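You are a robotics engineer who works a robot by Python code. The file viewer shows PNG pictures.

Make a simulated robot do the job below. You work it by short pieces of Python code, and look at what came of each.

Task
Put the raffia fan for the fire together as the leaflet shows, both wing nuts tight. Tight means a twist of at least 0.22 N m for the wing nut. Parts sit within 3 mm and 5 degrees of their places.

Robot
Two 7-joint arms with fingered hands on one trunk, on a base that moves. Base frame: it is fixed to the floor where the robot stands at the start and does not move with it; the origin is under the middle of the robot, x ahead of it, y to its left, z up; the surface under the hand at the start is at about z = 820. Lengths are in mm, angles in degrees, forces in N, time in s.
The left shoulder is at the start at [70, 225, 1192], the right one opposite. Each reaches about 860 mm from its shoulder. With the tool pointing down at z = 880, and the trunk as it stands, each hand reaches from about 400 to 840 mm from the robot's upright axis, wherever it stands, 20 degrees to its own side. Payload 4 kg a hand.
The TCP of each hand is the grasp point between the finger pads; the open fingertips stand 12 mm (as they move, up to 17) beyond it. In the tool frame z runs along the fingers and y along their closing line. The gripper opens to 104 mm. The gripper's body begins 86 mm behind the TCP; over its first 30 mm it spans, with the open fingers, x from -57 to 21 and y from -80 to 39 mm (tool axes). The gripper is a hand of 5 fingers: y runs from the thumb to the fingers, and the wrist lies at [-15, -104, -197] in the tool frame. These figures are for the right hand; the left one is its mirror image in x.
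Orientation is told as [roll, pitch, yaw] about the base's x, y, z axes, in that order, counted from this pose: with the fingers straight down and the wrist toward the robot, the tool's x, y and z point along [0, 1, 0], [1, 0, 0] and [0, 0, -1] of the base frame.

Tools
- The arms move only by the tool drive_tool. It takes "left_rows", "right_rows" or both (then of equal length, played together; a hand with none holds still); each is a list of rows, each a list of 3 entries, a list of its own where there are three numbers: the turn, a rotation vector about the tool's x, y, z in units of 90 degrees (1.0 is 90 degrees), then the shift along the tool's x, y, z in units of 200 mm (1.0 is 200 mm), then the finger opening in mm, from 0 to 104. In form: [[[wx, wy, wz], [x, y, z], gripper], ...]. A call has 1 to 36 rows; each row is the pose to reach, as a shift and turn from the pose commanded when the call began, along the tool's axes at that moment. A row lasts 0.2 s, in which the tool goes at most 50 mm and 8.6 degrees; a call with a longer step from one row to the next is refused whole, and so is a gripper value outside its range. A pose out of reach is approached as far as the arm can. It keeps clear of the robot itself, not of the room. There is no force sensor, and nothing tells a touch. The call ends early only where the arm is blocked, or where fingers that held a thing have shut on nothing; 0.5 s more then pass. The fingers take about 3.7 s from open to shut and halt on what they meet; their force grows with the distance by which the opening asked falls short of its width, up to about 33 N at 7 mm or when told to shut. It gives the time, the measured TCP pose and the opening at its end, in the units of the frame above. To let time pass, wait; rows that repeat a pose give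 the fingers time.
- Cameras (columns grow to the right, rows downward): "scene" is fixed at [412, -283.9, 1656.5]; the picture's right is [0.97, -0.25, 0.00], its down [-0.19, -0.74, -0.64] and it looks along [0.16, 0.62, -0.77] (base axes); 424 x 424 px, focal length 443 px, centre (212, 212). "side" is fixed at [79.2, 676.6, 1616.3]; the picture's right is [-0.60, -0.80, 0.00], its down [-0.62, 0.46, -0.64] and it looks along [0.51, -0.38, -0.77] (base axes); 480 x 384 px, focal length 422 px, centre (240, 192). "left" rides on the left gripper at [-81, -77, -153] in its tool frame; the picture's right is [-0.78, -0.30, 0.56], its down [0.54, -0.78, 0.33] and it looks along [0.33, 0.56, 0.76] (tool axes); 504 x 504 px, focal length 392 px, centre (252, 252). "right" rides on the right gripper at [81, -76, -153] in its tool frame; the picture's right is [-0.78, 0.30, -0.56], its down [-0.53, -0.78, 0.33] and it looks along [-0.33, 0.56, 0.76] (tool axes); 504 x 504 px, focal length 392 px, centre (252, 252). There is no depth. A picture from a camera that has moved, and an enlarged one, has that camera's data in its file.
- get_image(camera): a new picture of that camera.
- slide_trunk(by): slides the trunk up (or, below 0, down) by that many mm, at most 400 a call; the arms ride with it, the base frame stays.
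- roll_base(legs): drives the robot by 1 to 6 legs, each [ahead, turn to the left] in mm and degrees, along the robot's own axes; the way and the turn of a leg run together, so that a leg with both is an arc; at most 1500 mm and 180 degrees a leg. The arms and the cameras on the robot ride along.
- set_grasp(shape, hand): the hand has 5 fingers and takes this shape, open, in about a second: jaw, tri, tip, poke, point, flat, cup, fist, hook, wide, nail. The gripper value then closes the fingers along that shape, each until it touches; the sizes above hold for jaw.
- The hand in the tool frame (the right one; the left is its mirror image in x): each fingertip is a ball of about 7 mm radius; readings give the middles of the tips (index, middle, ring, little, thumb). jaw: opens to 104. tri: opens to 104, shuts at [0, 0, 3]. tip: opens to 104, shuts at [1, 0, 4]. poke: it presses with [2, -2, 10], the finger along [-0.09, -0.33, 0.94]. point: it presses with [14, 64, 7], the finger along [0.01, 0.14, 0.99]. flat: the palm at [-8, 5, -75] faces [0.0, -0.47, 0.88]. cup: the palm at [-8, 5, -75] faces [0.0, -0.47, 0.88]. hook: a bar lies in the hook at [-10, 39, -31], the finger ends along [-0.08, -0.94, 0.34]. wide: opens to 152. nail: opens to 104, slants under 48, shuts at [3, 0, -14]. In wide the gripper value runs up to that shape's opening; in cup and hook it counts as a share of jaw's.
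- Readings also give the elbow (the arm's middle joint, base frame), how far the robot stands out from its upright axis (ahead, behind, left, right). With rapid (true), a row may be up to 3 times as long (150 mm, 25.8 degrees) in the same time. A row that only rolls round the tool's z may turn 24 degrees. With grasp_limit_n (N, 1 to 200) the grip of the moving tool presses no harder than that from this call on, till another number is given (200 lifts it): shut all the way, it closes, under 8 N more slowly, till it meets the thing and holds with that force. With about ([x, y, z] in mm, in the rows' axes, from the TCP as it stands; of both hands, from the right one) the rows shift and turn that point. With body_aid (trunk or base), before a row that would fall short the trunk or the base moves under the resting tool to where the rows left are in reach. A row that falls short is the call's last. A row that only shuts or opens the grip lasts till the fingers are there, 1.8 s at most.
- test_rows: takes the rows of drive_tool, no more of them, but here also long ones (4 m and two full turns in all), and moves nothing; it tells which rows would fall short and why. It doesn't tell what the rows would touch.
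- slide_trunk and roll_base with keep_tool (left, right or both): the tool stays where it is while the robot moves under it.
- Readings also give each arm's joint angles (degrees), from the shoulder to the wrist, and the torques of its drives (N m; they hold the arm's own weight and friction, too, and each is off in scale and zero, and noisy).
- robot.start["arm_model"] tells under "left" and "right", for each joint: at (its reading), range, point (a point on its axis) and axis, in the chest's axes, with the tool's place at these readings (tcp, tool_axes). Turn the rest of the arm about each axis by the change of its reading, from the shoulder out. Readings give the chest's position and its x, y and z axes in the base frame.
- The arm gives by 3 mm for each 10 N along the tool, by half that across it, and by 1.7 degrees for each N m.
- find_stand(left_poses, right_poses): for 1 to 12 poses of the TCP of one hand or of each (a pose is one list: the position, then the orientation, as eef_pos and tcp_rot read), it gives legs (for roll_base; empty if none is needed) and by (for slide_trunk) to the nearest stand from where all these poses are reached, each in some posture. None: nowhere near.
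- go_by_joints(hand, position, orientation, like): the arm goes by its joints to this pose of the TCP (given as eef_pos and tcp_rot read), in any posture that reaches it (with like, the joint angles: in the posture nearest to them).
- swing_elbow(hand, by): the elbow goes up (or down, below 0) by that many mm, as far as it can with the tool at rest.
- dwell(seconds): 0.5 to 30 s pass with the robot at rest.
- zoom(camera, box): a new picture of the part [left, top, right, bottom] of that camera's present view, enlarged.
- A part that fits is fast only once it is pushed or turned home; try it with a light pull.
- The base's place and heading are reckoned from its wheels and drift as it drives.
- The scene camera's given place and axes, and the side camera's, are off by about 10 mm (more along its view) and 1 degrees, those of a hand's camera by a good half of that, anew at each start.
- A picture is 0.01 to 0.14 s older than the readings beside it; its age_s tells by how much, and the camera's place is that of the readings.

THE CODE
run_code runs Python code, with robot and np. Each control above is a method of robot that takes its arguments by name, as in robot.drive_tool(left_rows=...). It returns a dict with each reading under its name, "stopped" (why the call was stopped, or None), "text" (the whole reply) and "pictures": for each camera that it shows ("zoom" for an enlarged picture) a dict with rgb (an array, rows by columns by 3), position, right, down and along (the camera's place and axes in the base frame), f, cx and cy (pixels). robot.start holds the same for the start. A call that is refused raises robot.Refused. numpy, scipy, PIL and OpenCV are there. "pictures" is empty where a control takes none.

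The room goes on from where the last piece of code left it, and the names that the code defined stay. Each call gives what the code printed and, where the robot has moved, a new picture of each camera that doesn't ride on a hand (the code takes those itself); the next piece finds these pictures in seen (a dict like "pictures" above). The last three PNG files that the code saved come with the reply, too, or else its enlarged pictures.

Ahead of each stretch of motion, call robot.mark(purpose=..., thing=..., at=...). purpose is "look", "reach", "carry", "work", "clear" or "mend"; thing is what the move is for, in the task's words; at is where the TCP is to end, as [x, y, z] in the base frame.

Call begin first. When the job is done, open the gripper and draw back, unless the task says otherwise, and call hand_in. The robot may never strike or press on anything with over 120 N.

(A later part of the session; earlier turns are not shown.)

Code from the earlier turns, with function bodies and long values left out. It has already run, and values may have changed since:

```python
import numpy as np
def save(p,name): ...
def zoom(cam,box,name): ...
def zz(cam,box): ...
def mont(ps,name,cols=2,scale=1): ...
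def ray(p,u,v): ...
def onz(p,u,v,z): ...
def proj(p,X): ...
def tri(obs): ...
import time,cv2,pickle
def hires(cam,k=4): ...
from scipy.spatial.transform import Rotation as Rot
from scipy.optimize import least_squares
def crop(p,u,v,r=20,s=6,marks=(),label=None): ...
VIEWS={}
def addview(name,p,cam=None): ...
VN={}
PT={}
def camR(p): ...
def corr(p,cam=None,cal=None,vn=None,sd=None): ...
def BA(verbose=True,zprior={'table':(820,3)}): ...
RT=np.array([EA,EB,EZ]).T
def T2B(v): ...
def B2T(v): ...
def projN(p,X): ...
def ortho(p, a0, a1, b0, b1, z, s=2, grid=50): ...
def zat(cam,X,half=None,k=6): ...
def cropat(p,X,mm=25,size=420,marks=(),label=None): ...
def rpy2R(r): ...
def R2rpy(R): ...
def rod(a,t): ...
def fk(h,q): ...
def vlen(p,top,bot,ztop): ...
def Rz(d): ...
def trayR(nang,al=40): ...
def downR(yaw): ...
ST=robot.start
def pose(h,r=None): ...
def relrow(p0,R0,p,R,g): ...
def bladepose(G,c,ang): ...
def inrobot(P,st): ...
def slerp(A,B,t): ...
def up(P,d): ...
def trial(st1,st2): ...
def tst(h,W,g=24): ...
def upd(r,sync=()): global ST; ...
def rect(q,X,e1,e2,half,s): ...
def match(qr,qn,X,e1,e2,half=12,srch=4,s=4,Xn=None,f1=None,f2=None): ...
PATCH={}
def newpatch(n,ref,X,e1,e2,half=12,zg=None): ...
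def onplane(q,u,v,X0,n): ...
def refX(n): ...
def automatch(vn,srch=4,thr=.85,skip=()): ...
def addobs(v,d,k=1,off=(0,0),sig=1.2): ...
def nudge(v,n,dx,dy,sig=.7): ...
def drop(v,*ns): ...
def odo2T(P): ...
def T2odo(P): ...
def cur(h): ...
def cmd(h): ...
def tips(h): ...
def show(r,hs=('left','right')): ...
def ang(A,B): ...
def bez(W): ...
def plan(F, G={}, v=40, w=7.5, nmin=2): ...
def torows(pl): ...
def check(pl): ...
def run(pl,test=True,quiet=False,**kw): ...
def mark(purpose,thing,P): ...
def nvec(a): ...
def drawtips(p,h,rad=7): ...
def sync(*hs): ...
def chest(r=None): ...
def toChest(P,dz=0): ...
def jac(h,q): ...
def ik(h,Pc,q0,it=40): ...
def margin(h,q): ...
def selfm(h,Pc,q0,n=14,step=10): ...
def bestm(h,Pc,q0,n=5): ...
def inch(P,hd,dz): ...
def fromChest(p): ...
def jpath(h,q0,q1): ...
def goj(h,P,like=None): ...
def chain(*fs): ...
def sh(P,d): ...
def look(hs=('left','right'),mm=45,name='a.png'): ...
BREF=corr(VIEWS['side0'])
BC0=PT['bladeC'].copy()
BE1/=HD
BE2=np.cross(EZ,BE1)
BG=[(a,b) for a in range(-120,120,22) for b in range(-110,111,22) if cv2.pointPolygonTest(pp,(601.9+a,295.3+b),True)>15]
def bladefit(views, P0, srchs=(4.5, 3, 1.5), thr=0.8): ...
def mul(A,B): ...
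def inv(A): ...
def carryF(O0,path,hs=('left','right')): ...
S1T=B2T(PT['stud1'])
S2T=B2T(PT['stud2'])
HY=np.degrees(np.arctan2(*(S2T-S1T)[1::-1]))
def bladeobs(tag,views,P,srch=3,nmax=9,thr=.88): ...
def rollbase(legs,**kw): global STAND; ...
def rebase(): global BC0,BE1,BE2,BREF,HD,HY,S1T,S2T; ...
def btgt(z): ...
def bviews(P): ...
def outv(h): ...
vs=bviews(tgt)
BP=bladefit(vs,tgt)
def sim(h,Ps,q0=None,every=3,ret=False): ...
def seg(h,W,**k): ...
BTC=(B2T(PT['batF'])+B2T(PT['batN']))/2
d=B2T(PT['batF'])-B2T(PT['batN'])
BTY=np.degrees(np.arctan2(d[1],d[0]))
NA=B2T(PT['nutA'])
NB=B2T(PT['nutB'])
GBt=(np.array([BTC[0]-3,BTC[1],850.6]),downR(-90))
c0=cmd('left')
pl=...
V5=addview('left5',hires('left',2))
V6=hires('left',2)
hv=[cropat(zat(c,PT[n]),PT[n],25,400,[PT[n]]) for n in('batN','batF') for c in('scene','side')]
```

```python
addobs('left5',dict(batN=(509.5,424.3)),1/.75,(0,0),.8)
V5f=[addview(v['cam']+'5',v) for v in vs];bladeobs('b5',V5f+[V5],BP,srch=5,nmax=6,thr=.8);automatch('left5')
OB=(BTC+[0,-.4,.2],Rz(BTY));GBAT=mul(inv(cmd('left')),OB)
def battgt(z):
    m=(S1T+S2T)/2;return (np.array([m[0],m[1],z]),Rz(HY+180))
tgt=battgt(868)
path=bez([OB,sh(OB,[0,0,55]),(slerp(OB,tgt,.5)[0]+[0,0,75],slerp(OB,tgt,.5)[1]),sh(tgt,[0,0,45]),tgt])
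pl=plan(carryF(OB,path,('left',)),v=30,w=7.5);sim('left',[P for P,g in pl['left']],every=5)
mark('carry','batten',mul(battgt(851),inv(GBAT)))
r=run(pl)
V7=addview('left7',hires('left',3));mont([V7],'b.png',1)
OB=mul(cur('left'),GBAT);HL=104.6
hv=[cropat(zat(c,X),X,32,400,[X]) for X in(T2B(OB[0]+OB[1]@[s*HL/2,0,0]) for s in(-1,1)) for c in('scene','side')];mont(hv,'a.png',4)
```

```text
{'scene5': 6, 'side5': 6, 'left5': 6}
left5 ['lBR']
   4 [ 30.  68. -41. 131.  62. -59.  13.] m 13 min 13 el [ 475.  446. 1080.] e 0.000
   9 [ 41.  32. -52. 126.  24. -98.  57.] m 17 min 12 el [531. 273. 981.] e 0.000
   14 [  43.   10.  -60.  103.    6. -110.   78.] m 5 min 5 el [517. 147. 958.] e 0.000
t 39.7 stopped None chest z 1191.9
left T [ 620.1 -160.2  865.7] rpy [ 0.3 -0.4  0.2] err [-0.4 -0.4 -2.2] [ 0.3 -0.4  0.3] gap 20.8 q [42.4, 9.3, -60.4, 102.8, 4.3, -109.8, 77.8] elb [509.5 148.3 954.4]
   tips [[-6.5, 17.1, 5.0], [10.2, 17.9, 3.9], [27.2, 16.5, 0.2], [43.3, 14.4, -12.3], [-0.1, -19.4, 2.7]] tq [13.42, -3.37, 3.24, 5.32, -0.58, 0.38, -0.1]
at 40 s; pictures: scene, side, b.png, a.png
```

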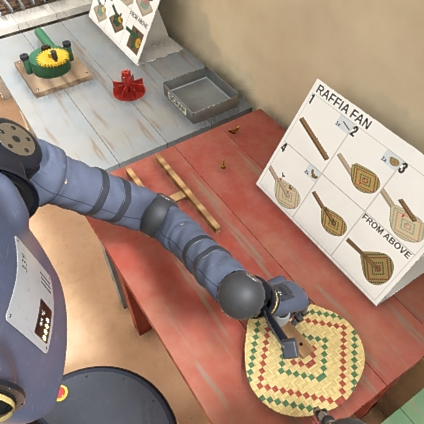

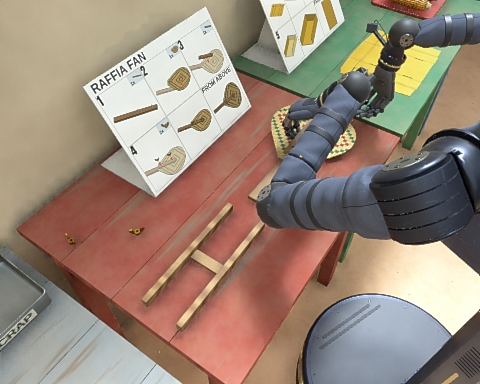

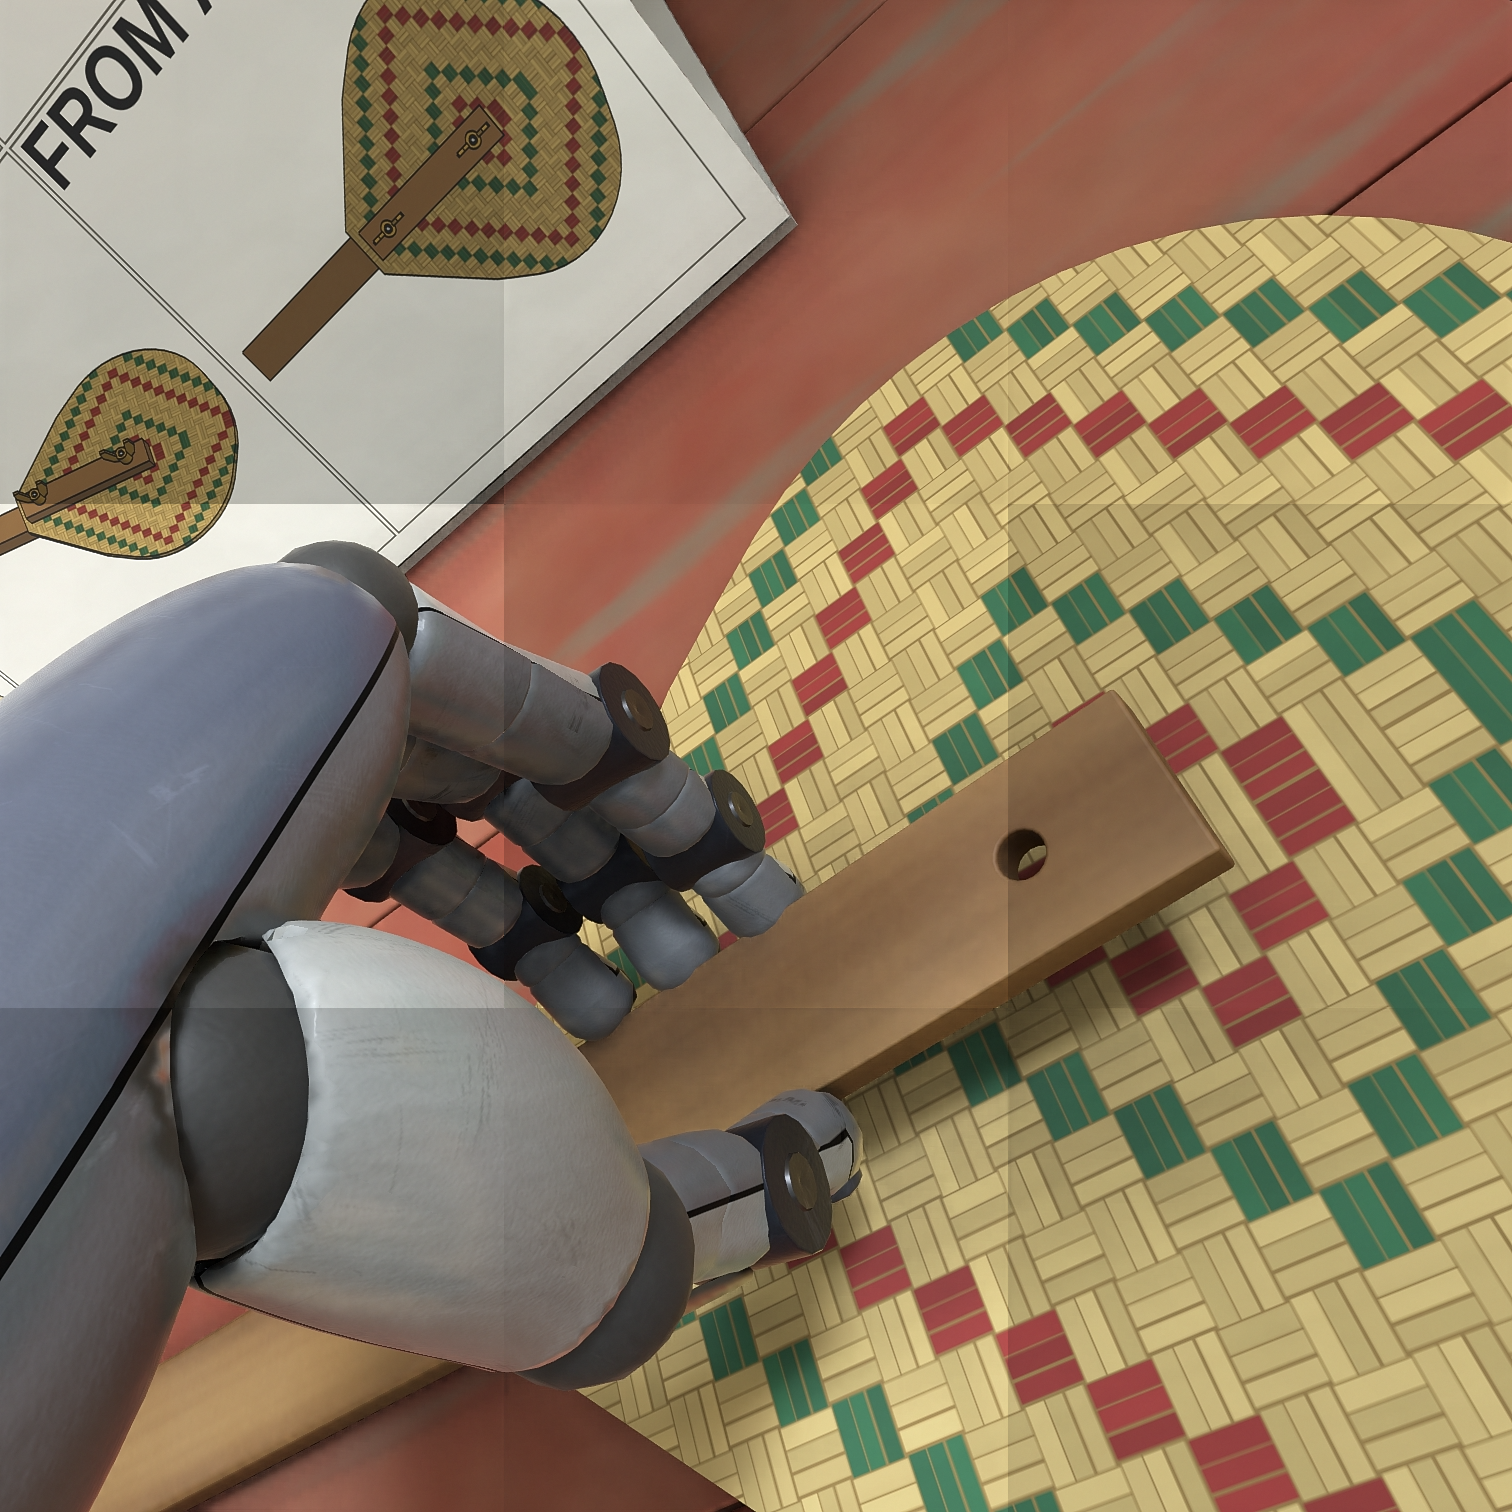

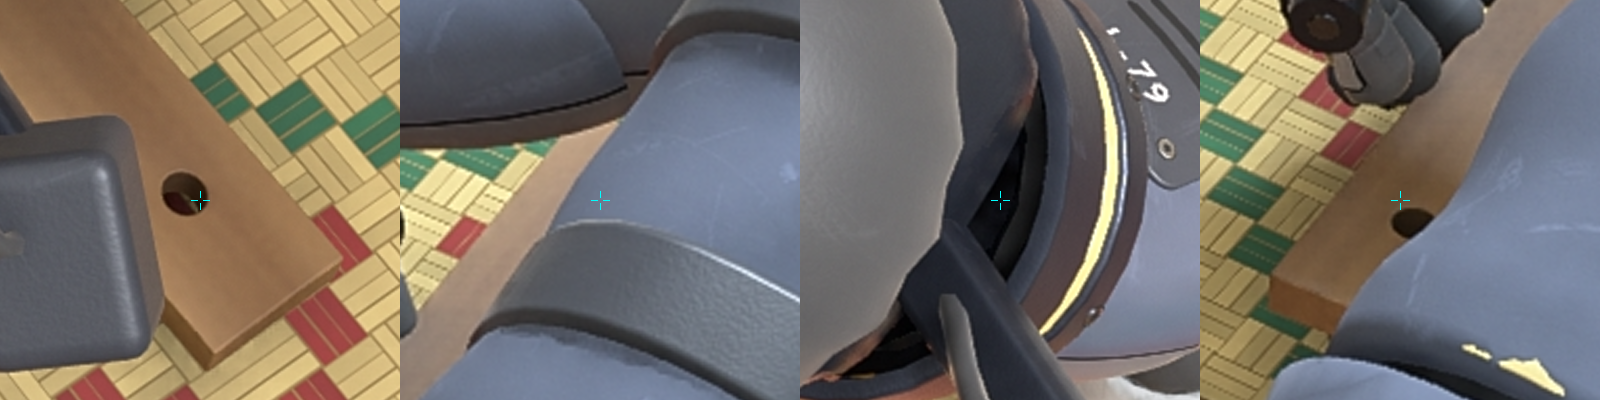

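```python
def locate(v,BPose=None,srch=(6,2),verbose=True,static=True):
    # refine a hand picture's pose from the blade's pattern and the leaflet
    name=v['name'];VN[name]=np.zeros(6)
    for sr in srch:
        q=corr(v);ob=[]
        if BPose is not None:
            p,R=T2B(BPose[0]),RT@BPose[1]
            for a,b in BG:
                m=match(BREF,q,BC0+a*BE1+b*BE2,BE1,BE2,11,sr,3,p+R@[a,b,0],R[:,0],R[:,1])
                if m and m[1]>.85: ob.append((p+R@[a,b,0],m[0]))
        nb=len(ob)
        for n,(ref,e1,e2,half) in PATCH.items():
            if not static: break
            qr,X=refX(n);m=match(qr,q,X,e1,e2,half,sr)
            if m and m[1]>.88: ob.append((X,m[0]))
        X=np.array([o[0] for o in ob]);uv=np.array([o[1] for o in ob])
        def res(x):
            q=corr(v,vn=x);e=(np.stack(projN(q,X),1)-uv)*np.linalg.norm(X-q['position'],axis=1)[:,None]/q['f']
            return np.concatenate([e.ravel(),x/np.array([.006]*3+[2.5]*3)*.15])
        so=least_squares(res,VN[name],loss='cauchy',f_scale=.4,x_scale=[.01]*3+[1]*3);VN[name]=so.x
    if verbose: print('locate',nb,len(ob)-nb,'med %.2f'%np.median(np.abs(so.fun[:-6])),np.degrees(so.x[:3]).round(2).tolist(),so.x[3:])
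    h=v['cam'];P=cur(h);o=B2T(corr(v,vn=np.zeros(6))['position']);Q=RT.T@Rot.from_rotvec(so.x[:3]).as_matrix()@RT
    return (o+B2T(so.x[3:])+Q@(P[0]-o),Q@P[1])
TP=locate(V7,BP);print(TP[0],R2rpy(TP[1]),cur('left')[0])
def lines(p,Ls,col=(0,255,0)):
    q=corr(p);im=np.asarray(q['rgb']).astype('uint8').copy()
    for L in Ls:
        u,v=projN(q,np.array(L)@RT.T);cv2.polylines(im,[np.int32(np.stack([u-.5,v-.5],1)*16)],False,col,1,cv2.LINE_AA,4)
    return im
def circ(c,r,n=25): t=np.linspace(0,2*np.pi,n);return np.array(c)+r*np.stack([np.cos(t),np.sin(t),0*t],1)
def tf(P,L): return np.array(L,float)@P[1].T+P[0]
BW,BL=14.2,74.5
def batlines(P): return [tf(P,L) for L in([[BL,BW,0],[-BL,BW,0],[-BL,-BW,0],[BL,-BW,0],[BL,BW,0]],circ([HL/2,0,0],3.6),circ([-HL/2,0,0],3.6),[[BL,BW,-8],[-BL,BW,-8],[-BL,-BW,-8],[BL,-BW,-8],[BL,BW,-8]])]
def fitpose(P0,pts,lns=(),prior=(.05,5)):
    def res(x):
        P=(P0[0]+x[3:],Rot.from_rotvec(x[:3]).as_matrix()@P0[1]);r=[]
        for v,X,uv in pts:
            q=corr(v);Xw=T2B(tf(P,X));r+=list((proj(q,Xw)-uv)*np.linalg.norm(Xw-q['position'])/q['f'])
        for v,A,B,uv in lns:
            o,d=ray(corr(v),*uv);a,b=T2B(tf(P,A)),T2B(tf(P,B));n=np.cross(d,b-a);r.append((a-o)@n/np.linalg.norm(n))
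        return np.array(r+list(x[:3]/prior[0]*.2)+list(x[3:]/prior[1]*.2))
    so=least_squares(res,np.zeros(6),x_scale=[.01]*3+[1]*3);print('res',so.fun[:-6].round(2).tolist())
    return (P0[0]+so.x[3:],Rot.from_rotvec(so.x[:3]).as_matrix()@P0[1])
far=([-BL,-BW,0],[BL,-BW,0]);nearb=([-BL,BW,-8],[BL,BW,-8])
OB=fitpose(OB,[(V7,[-HL/2,0,0],(1021.5,854)),(hv[0],[-HL/2,0,0],(184.5,194)),(hv[3],[HL/2,0,0],(213.5,224)),(V7,[-BL,BW,-8],(1236,866)),(hv[3],[BL,-BW,0],(69,272)),(hv[0],[-BL,-BW,0],(341,262))],
  [(V7,*far,(1090,704)),(V7,*far,(850,865)),(V7,*nearb,(900,1062)),(hv[0],*far,(105,0))])
print(OB[0],Rot.from_matrix(OB[1]).as_euler('xyz',degrees=True),tf(OB,[[-HL/2,0,-8],[HL/2,0,-8]]),S2T,S1T)
mont([lines(v,batlines(OB)) for v in hv],'a.png',4);mont([lines(V7,batlines(OB))[620:1200,540:1300]],'b.png',1,1.8)
```

```text
locate 23 8 med 0.03 [0.07, -0.01, -0.01] [ 0.6 -0.4  0.5]
[ 620.6 -160.6  866.3] [ 0.4 -0.4  0.2] [ 620.1 -160.2  865.7]
res [0.03, 0.04, 0.11, 0.07, 0.16, -0.51, 0.14, 0.55, 0.0, 0.58, 0.49, -0.4, -0.43, -0.36, -0.75, 1.64]
[ 618.  -154.9  864.9] [ 6.6 -0.8 92. ] [[ 619.  -207.1  856.2]
 [ 615.2 -102.5  857.6]] [ 620.8 -209.1  852.5] [ 621.  -104.5  852.4]
at 40 s; pictures: a.png, b.png
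```

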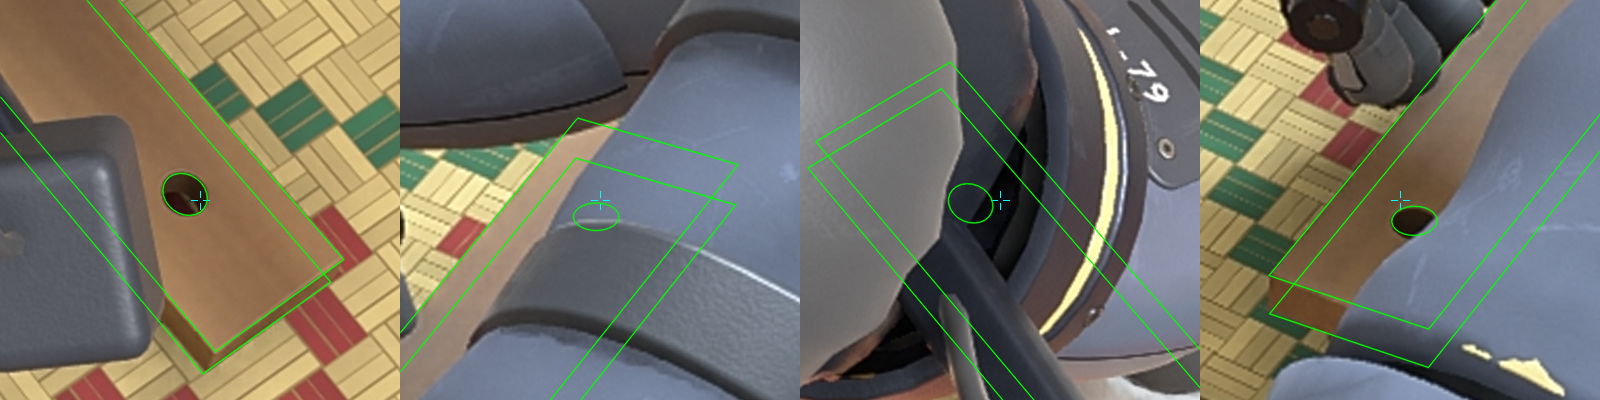

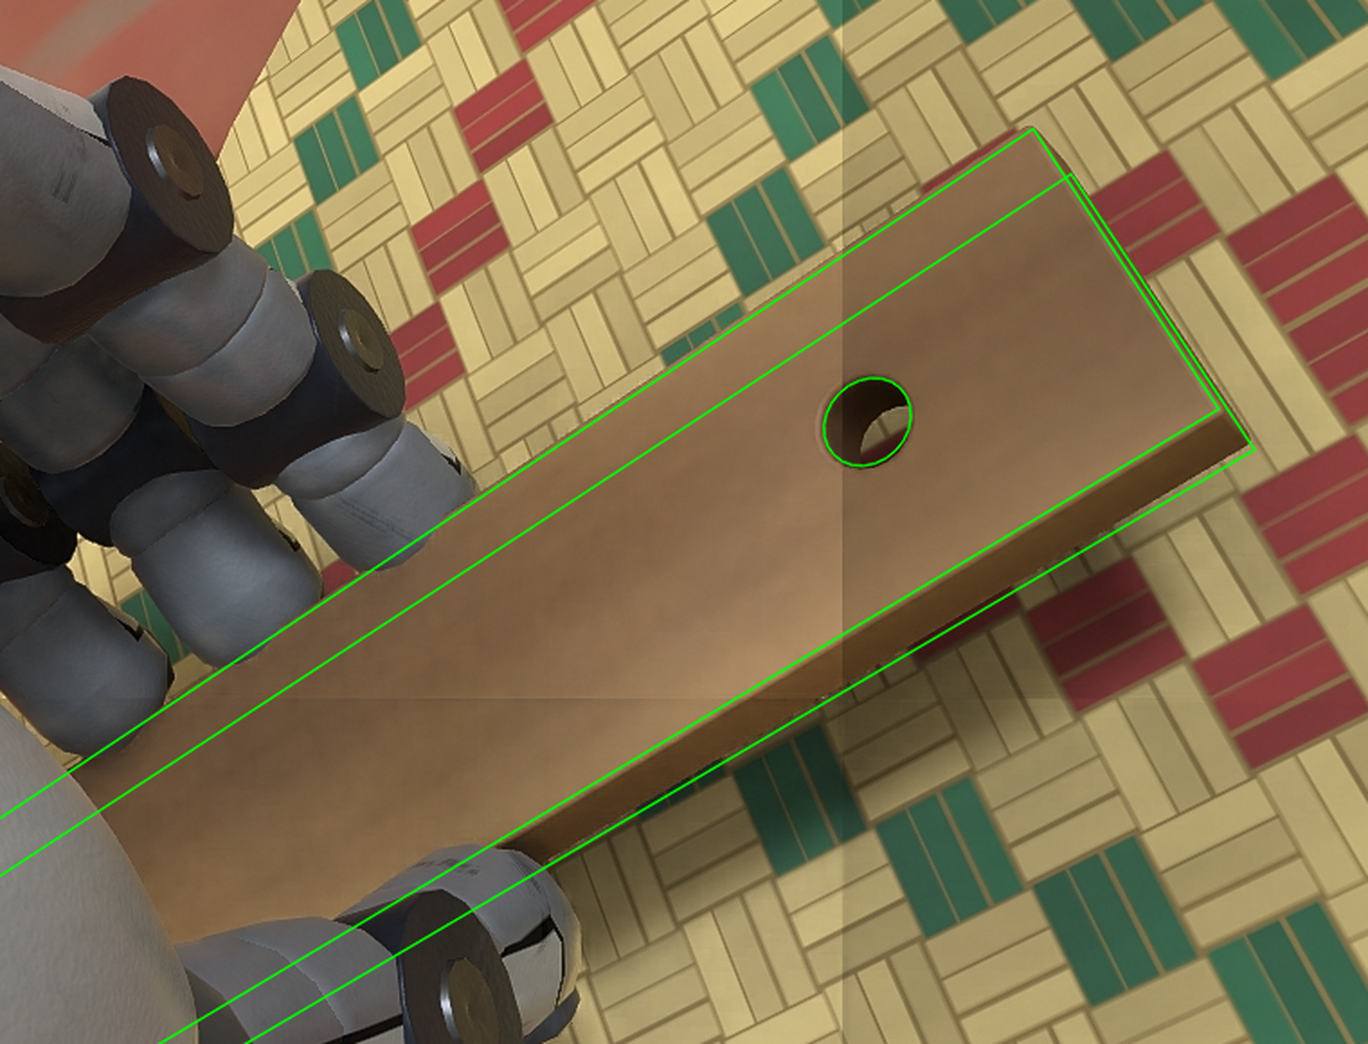

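```python
Xa=T2B(tf(OB,[-HL/2-6,-3,0]));Xb=T2B(tf(OB,[HL/2+3,-6,0]));Xc=T2B(tf(OB,[-HL/2+15,-12,0]))
hv2=[cropat(zat('scene',Xa),Xa,26,600),cropat(zat('side',Xb),Xb,22,600),cropat(zat('side',Xc),Xc,26,600),cropat(V7,Xa,26,600)]
rv=addview('right7',hires('right',2))
mont(hv2,'a.png',2)
```

```text
at 40 s; pictures: a.png
```

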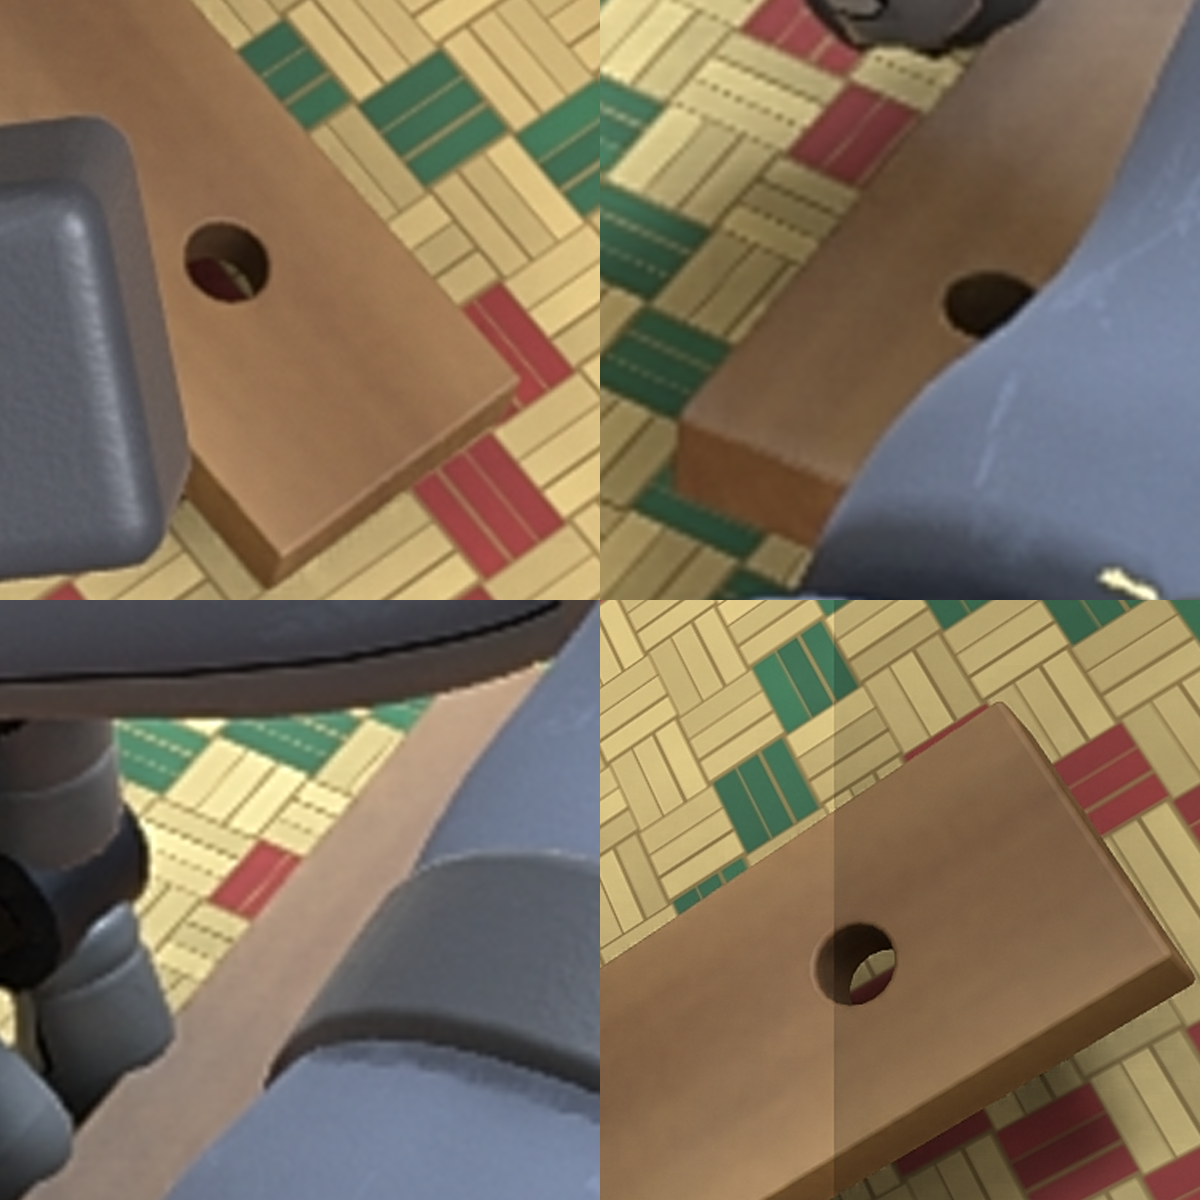

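```python
BW=14.3;far=([-BL,-BW,-.2],[BL,-BW,-.2]);nearb=([-BL,BW-.2,-7.8],[BL,BW-.2,-7.8]);endb=([-BL+.2,-BW,-7.8],[-BL+.2,BW,-7.8]);end2=([BL-.2,-BW,-7.8],[BL-.2,BW,-7.8])
OB=fitpose(OB,[(hv2[0],[-HL/2,0,0],(227,262.5)),(hv2[1],[HL/2,0,0],(392,304.5)),(hv2[3],[-HL/2,0,0],(255.5,364)),(hv2[3],[-HL/2,0,-8],(289,388.5))],
 [(hv2[0],*far,(196,0)),(hv2[0],*far,(463,312)),(hv2[0],*nearb,(188,500)),(hv2[0],*nearb,(262,581)),(hv2[0],*endb,(413,488)),(hv2[0],*endb,(492,432)),(hv2[1],*far,(319,117)),(hv2[1],*far,(124,362)),(hv2[1],*end2,(162,530)),(hv2[2],*far,(302,258)),(hv2[2],*far,(178,410)),(hv2[2],*far,(410,130)),(hv2[3],*far,(77,314)),(hv2[3],*far,(385,110)),(hv2[3],*nearb,(296,564)),(hv2[3],*nearb,(560,402))],prior=(.2,5))
print(OB[0],Rot.from_matrix(OB[1]).as_euler('xyz',degrees=True),tf(OB,[[-HL/2,0,-8],[HL/2,0,-8]]),S2T,S1T)
mont([lines(v,batlines(OB)+[tf(OB,circ([-HL/2,0,-8],3.6))]) for v in hv2],'a.png',2)
```

```text
res [0.29, -0.03, -0.04, -0.07, -0.02, -0.29, 0.49, 0.17, -0.2, 0.19, -0.02, -0.39, 0.3, 0.36, -0.22, 0.11, 0.04, 0.08, 0.12, 0.29, -0.16, 0.14, 0.12, -0.26]
[ 618.  -155.2  865.1] [ 4.8  0.1 91.8] [[ 619.  -207.5  857.2]
 [ 615.6 -102.9  857. ]] [ 620.8 -209.1  852.5] [ 621.  -104.5  852.4]
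at 40 s; pictures: a.png
```

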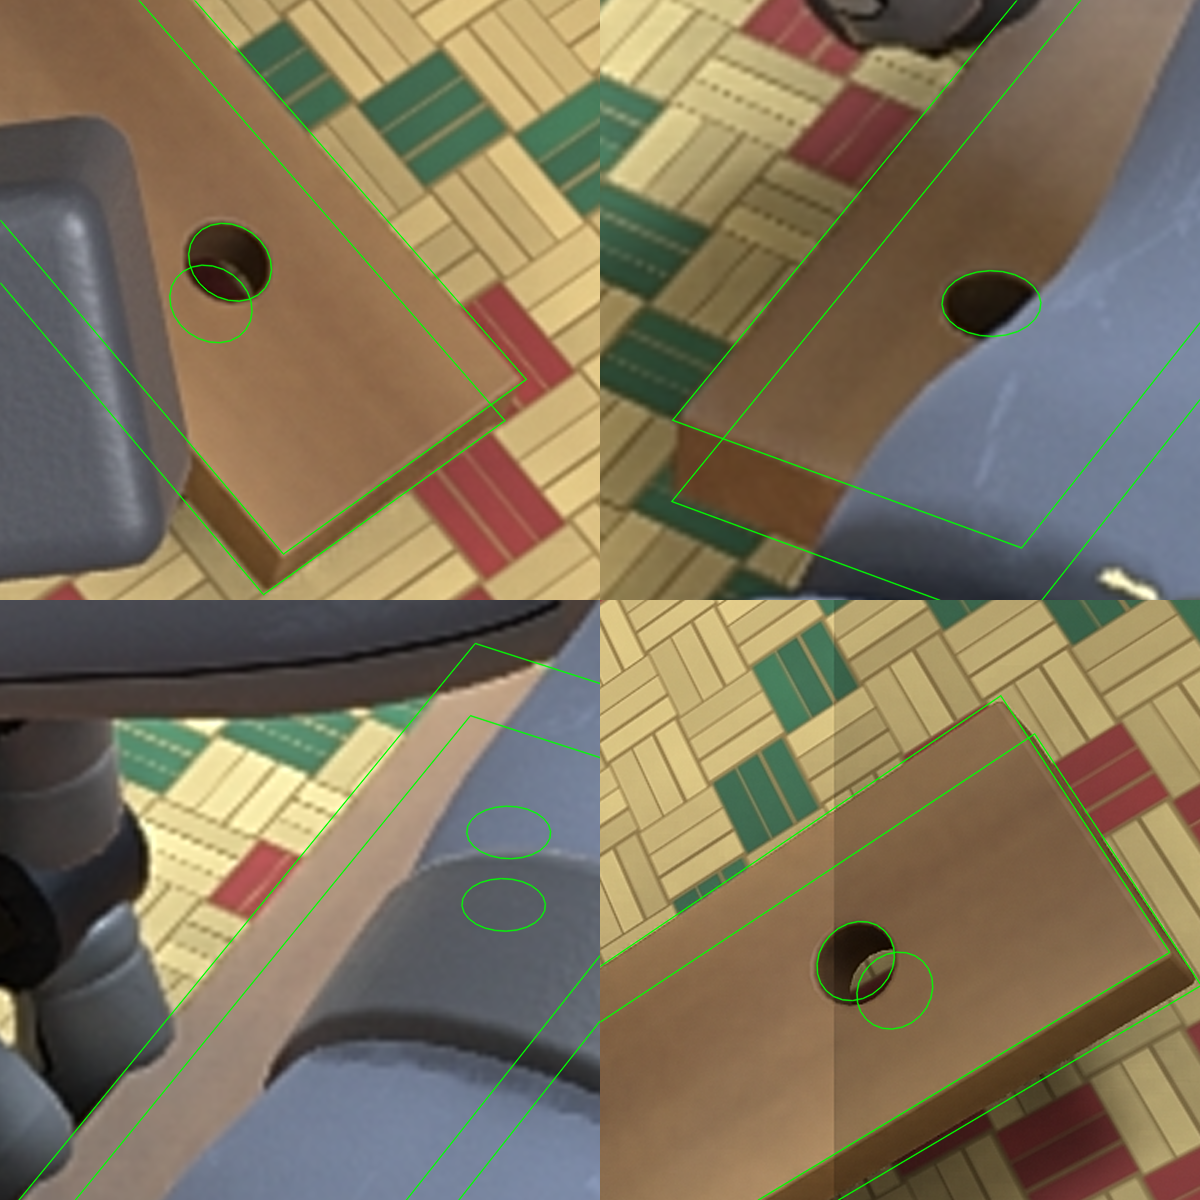

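```python
mont([lines(cropat(v,T2B(S),8,300),[circ(S,2.1)]) for S in(S1T,S2T) for v in V5f],'a.png',4)
```

```text
at 40 s; pictures: a.png
```

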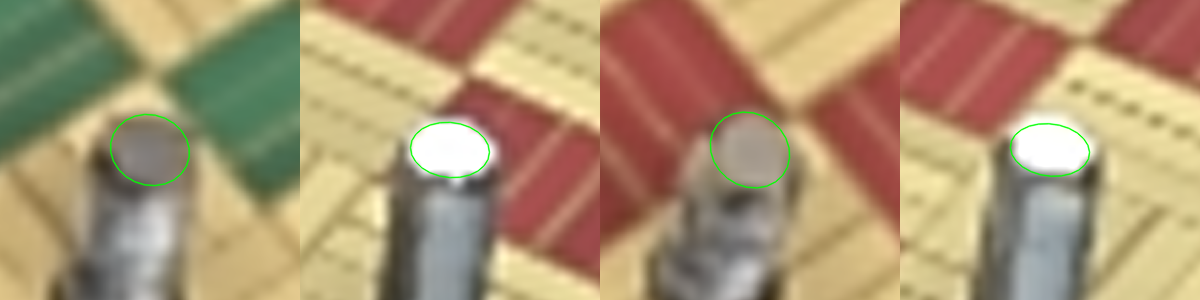

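```python
tgt=battgt(862.8)
r=run(plan(carryF(OB,bez([OB,tgt]),('left',)),v=6,w=3))
def batviews(P):
    Xa=T2B(tf(P,[-HL/2-6,-3,0]));Xb=T2B(tf(P,[HL/2+3,-6,0]));Xc=T2B(tf(P,[-HL/2+15,-12,0]))
    v=addview('left%d'%len(VIEWS),hires('left',2));locate(v,BP)
    return [cropat(zat('scene',Xa),Xa,26,600),cropat(zat('side',Xb),Xb,22,600),cropat(zat('side',Xc),Xc,26,600),cropat(v,Xa,26,600)]
hv2=batviews(tgt);mont([lines(v,batlines(tgt)+[tf(tgt,circ([-HL/2,0,-8],3.6))]) for v in hv2],'a.png',2)
```

```text
t 40.7 stopped None chest z 1191.9
left T [ 621.7 -161.1  865.8] rpy [ 0.6 -5.  -1.7] err [-1.4  0.4  0. ] [ 0.3 -0.2  0.4] gap 20.6 q [42.5, 10.2, -63.4, 103.9, 0.6, -108.2, 78.0] elb [511.1 154.  955.1]
   tips [[-5.9, 17.6, 5.2], [10.2, 17.9, 3.9], [27.9, 15.1, -1.0], [43.3, 14.4, -12.3], [-0.1, -19.4, 2.7]] tq [12.99, -2.62, 3.8, 4.84, -0.73, 0.31, -0.06]
locate 21 10 med 0.05 [0.06, 0.05, 0.01] [-0.   0.3 -0.5]
at 41 s; pictures: scene, side, a.png
```

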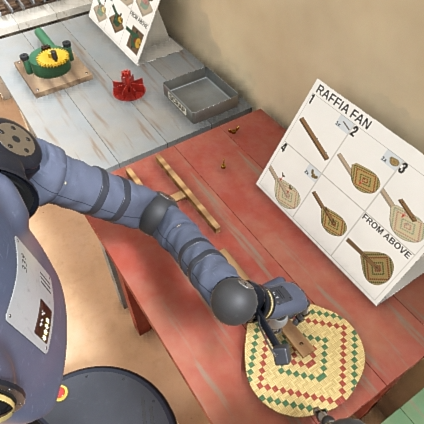

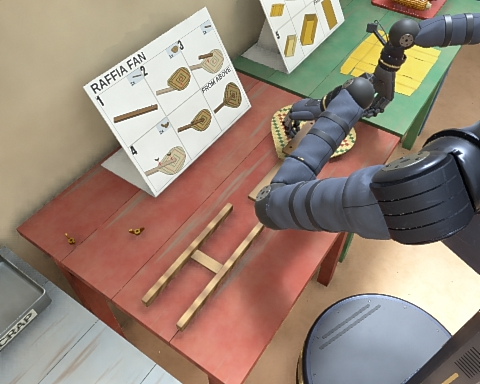

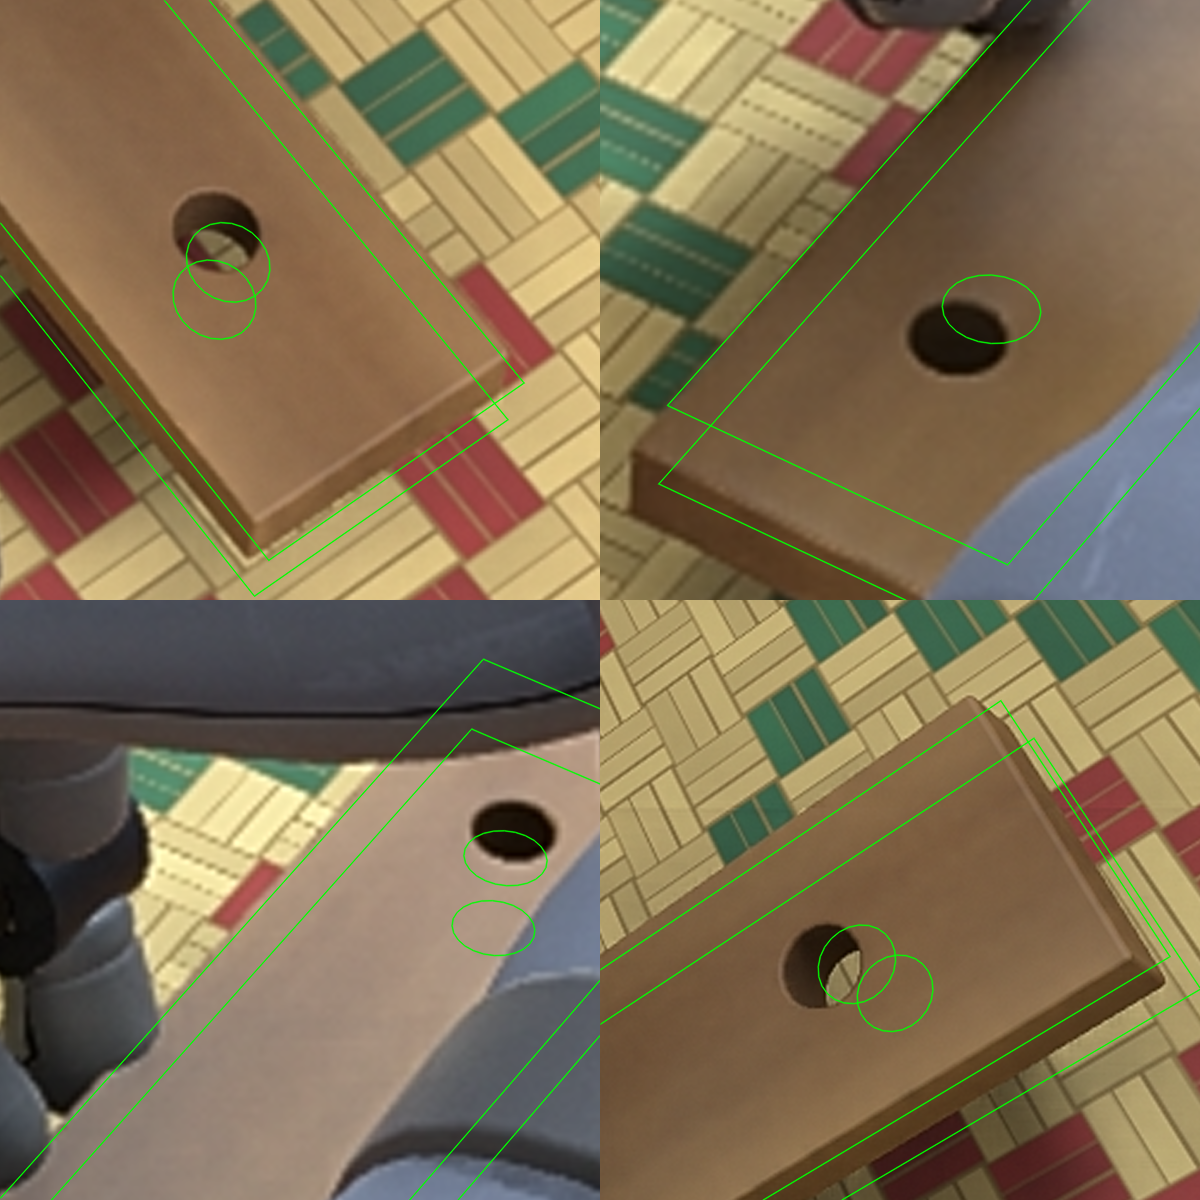

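```python
OB=fitpose(tgt,[(hv2[0],[-HL/2,0,0],(216.5,230.5)),(hv2[1],[HL/2,0,0],(357.5,338)),(hv2[3],[-HL/2,0,0],(220.5,366)),(hv2[2],[-HL/2,0,0],(514,231.5))],
 [(hv2[0],*far,(210,0)),(hv2[0],*far,(452,288)),(hv2[0],*nearb,(102,385)),(hv2[0],*nearb,(240,548)),(hv2[0],*endb,(290,535)),(hv2[0],*endb,(440,425)),(hv2[1],*far,(315,116)),(hv2[1],*far,(62,412)),(hv2[1],*end2,(130,560)),(hv2[2],*far,(283,268)),(hv2[2],*far,(170,388)),(hv2[2],*far,(360,182)),(hv2[3],*far,(125,263)),(hv2[3],*far,(355,106)),(hv2[3],*nearb,(230,585)),(hv2[3],*nearb,(540,400))],prior=(.2,5))
print(OB[0],Rot.from_matrix(OB[1]).as_euler('xyz',degrees=True),tf(OB,[[-HL/2,0,-8],[HL/2,0,-8]]),S2T,S1T)
print((tips('left')-OB[0])@OB[1])
X=T2B(cur('left')[0]);mont([lines(cropat(zat('left',X,k=2.5),X,36,600),batlines(OB)),lines(cropat(zat('side',X),X,40,600),batlines(OB))],'a.png',2)
```

```text
res [-0.01, 0.02, 0.12, -0.18, 0.08, -0.14, -0.13, -0.02, 0.68, 0.47, 0.06, -0.49, 0.52, -0.36, -0.27, 0.17, 0.14, 0.02, -0.45, 0.09, -0.19, 0.18, -0.28, -0.17]
[ 621.3 -155.3  863.8] [ 0.9  3.9 88.5] [[ 619.8 -208.   859.5]
 [ 622.5 -103.7  852.3]] [ 620.8 -209.1  852.5] [ 621.  -104.5  852.4]
[[-11.5 -18.5  -2.3]
 [  4.5 -18.7   0.3]
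 [ 21.7 -15.4   6.3]
 [ 36.2 -13.6  18.7]
 [ -5.6  18.5  -3.1]]
at 41 s; pictures: a.png
```

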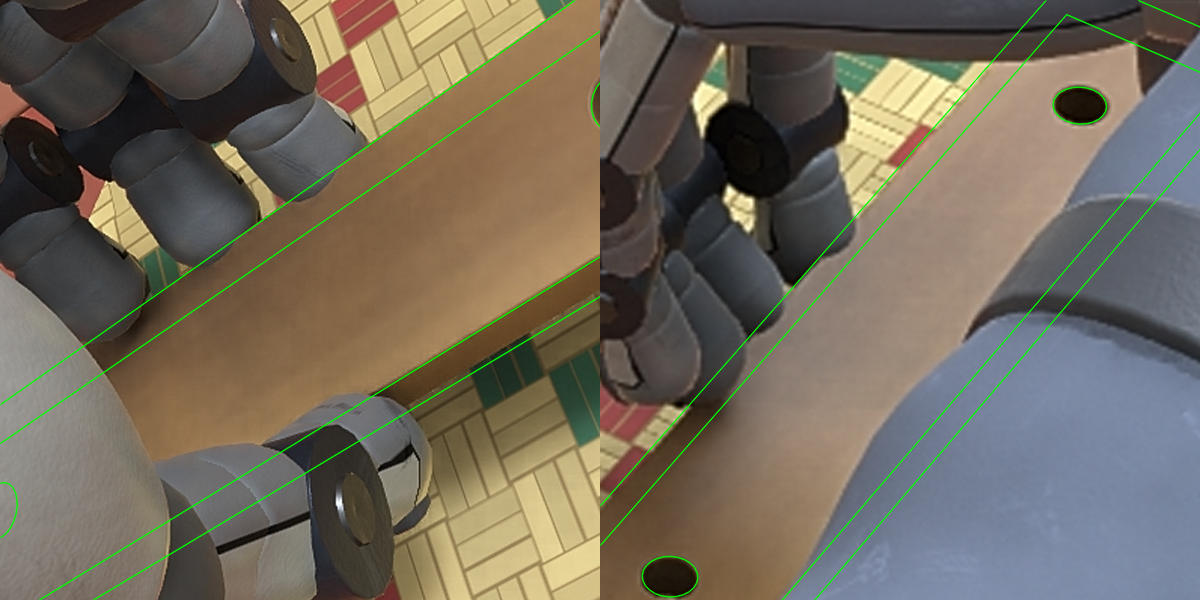

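```python
t1=battgt(862);t1=(t1[0],t1[1]@Rot.from_euler('y',1.5,degrees=True).as_matrix());tgt=battgt(856)
r=run(plan(carryF(OB,chain(bez([OB,t1]),bez([t1,tgt])),('left',)),v=3,w=2))
def batviews(P):
    Xa=T2B(tf(P,[-HL/2-6,-3,0]));Xb=T2B(tf(P,[HL/2+3,-6,0]));Xc=T2B(tf(P,[-HL/2+8,-6,0]))
    v=addview('left%d'%len(VIEWS),hires('left',2));locate(v,BP)
    return [cropat(zat('scene',Xa),Xa,26,600),cropat(zat('side',Xb),Xb,22,600),cropat(zat('side',Xc),Xc,26,600),cropat(v,Xa,26,600)]
hv2=batviews(tgt);mont([lines(v,batlines(tgt)[:3]) for v in hv2],'a.png',2)
```

```text
t 42.3 stopped None chest z 1191.9
left T [ 623.  -162.8  855.5] rpy [ 4.2 -5.8 -0.7] err [ 0.2  0.3 -2.1] [-0.1 -0.1  0.3] gap 21.1 q [43.0, 8.0, -65.3, 100.2, -1.3, -110.0, 77.9] elb [509.8 140.6 960.5]
   tips [[-5.5, 18.2, 3.7], [10.1, 18.4, 3.6], [28.5, 17.7, 0.7], [43.3, 14.4, -12.3], [-0.1, -19.4, 2.7]] tq [13.02, -4.11, 3.76, 5.23, -0.66, 0.25, -0.12]
locate 21 10 med 0.07 [0.06, 0.06, -0.04] [ 1.  -0.8  0.4]
at 42 s; pictures: scene, side, a.png
```

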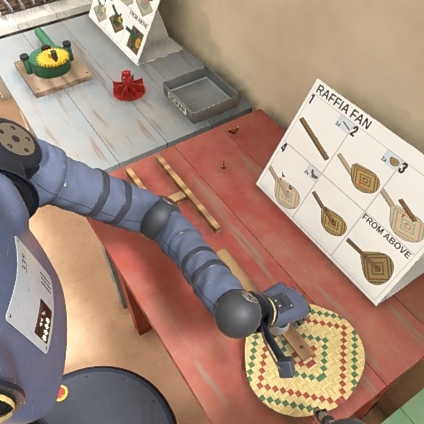

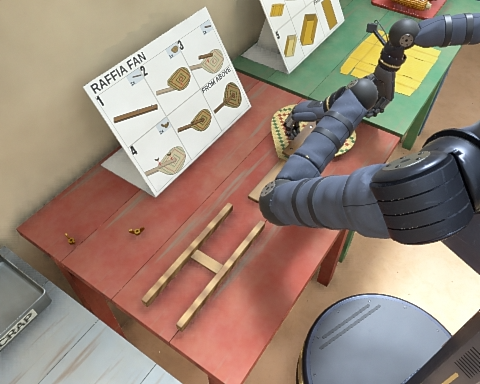

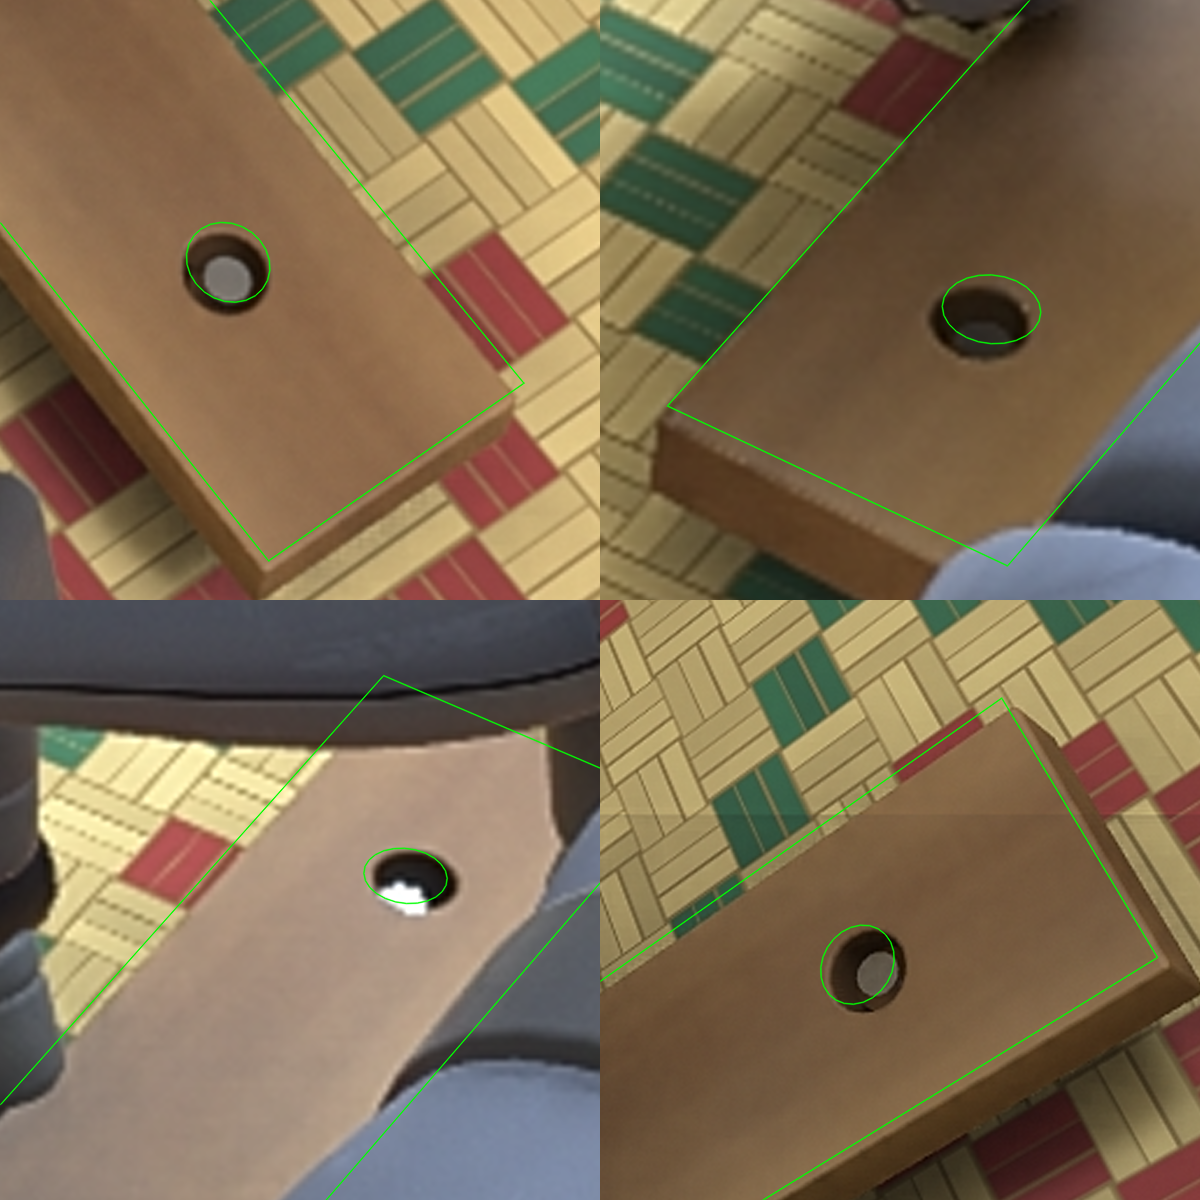

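```python
P=cmd('left')
mark('carry','batten',sh(P,[0,0,-5]))
r=run({'left':[(sh(P,[0,0,-2.5]),0),(sh(P,[0,0,-5]),0),(sh(P,[0,0,-5]),42)]},quiet=True)
P=cmd('left');E=(P[0]+[0,35,60],downR(-8))
mark('clear','batten',E)
r=run(plan({'left':bez([P,sh(P,[0,0,40]),E])},v=25))
tgt=battgt(844.7)
def studviews(mm=24,size=400): return [cropat(zat(c,T2B(S)),T2B(S),mm,size) for S in(S1T,S2T) for c in('scene','side')]
mont([lines(v,batlines(tgt)[:3]+[circ(S1T,2.1),circ(S2T,2.1)]) for v in studviews()],'a.png',4)
v=addview('left%d'%len(VIEWS),hires('left',2));locate(v,BP);mont([lines(v,batlines(tgt)[:3])],'b.png',1)
```

```text
t 45.6 stopped None chest z 1191.9
left T [ 621.2 -127.5  910.5] rpy [ 0.2 -0.5 -7.9] err [-1.6  0.5 -2.1] [ 0.1 -0.5  0.1] gap 41.6 q [44.2, 15.7, -56.1, 113.6, 11.0, -111.7, 69.9] elb [528.  181.8 971. ]
   tips [[-6.2, 28.4, 4.5], [11.4, 28.2, 3.5], [27.1, 27.8, 0.4], [43.3, 30.0, -11.6], [-0.6, -28.9, 2.8]] tq [13.04, -1.78, 3.76, 4.45, -0.42, 0.39, -0.11]
locate 20 7 med 0.09 [-0.03, 0.13, 0.0] [-0.  -1.2 -0.6]
at 46 s; pictures: scene, side, a.png, b.png
```

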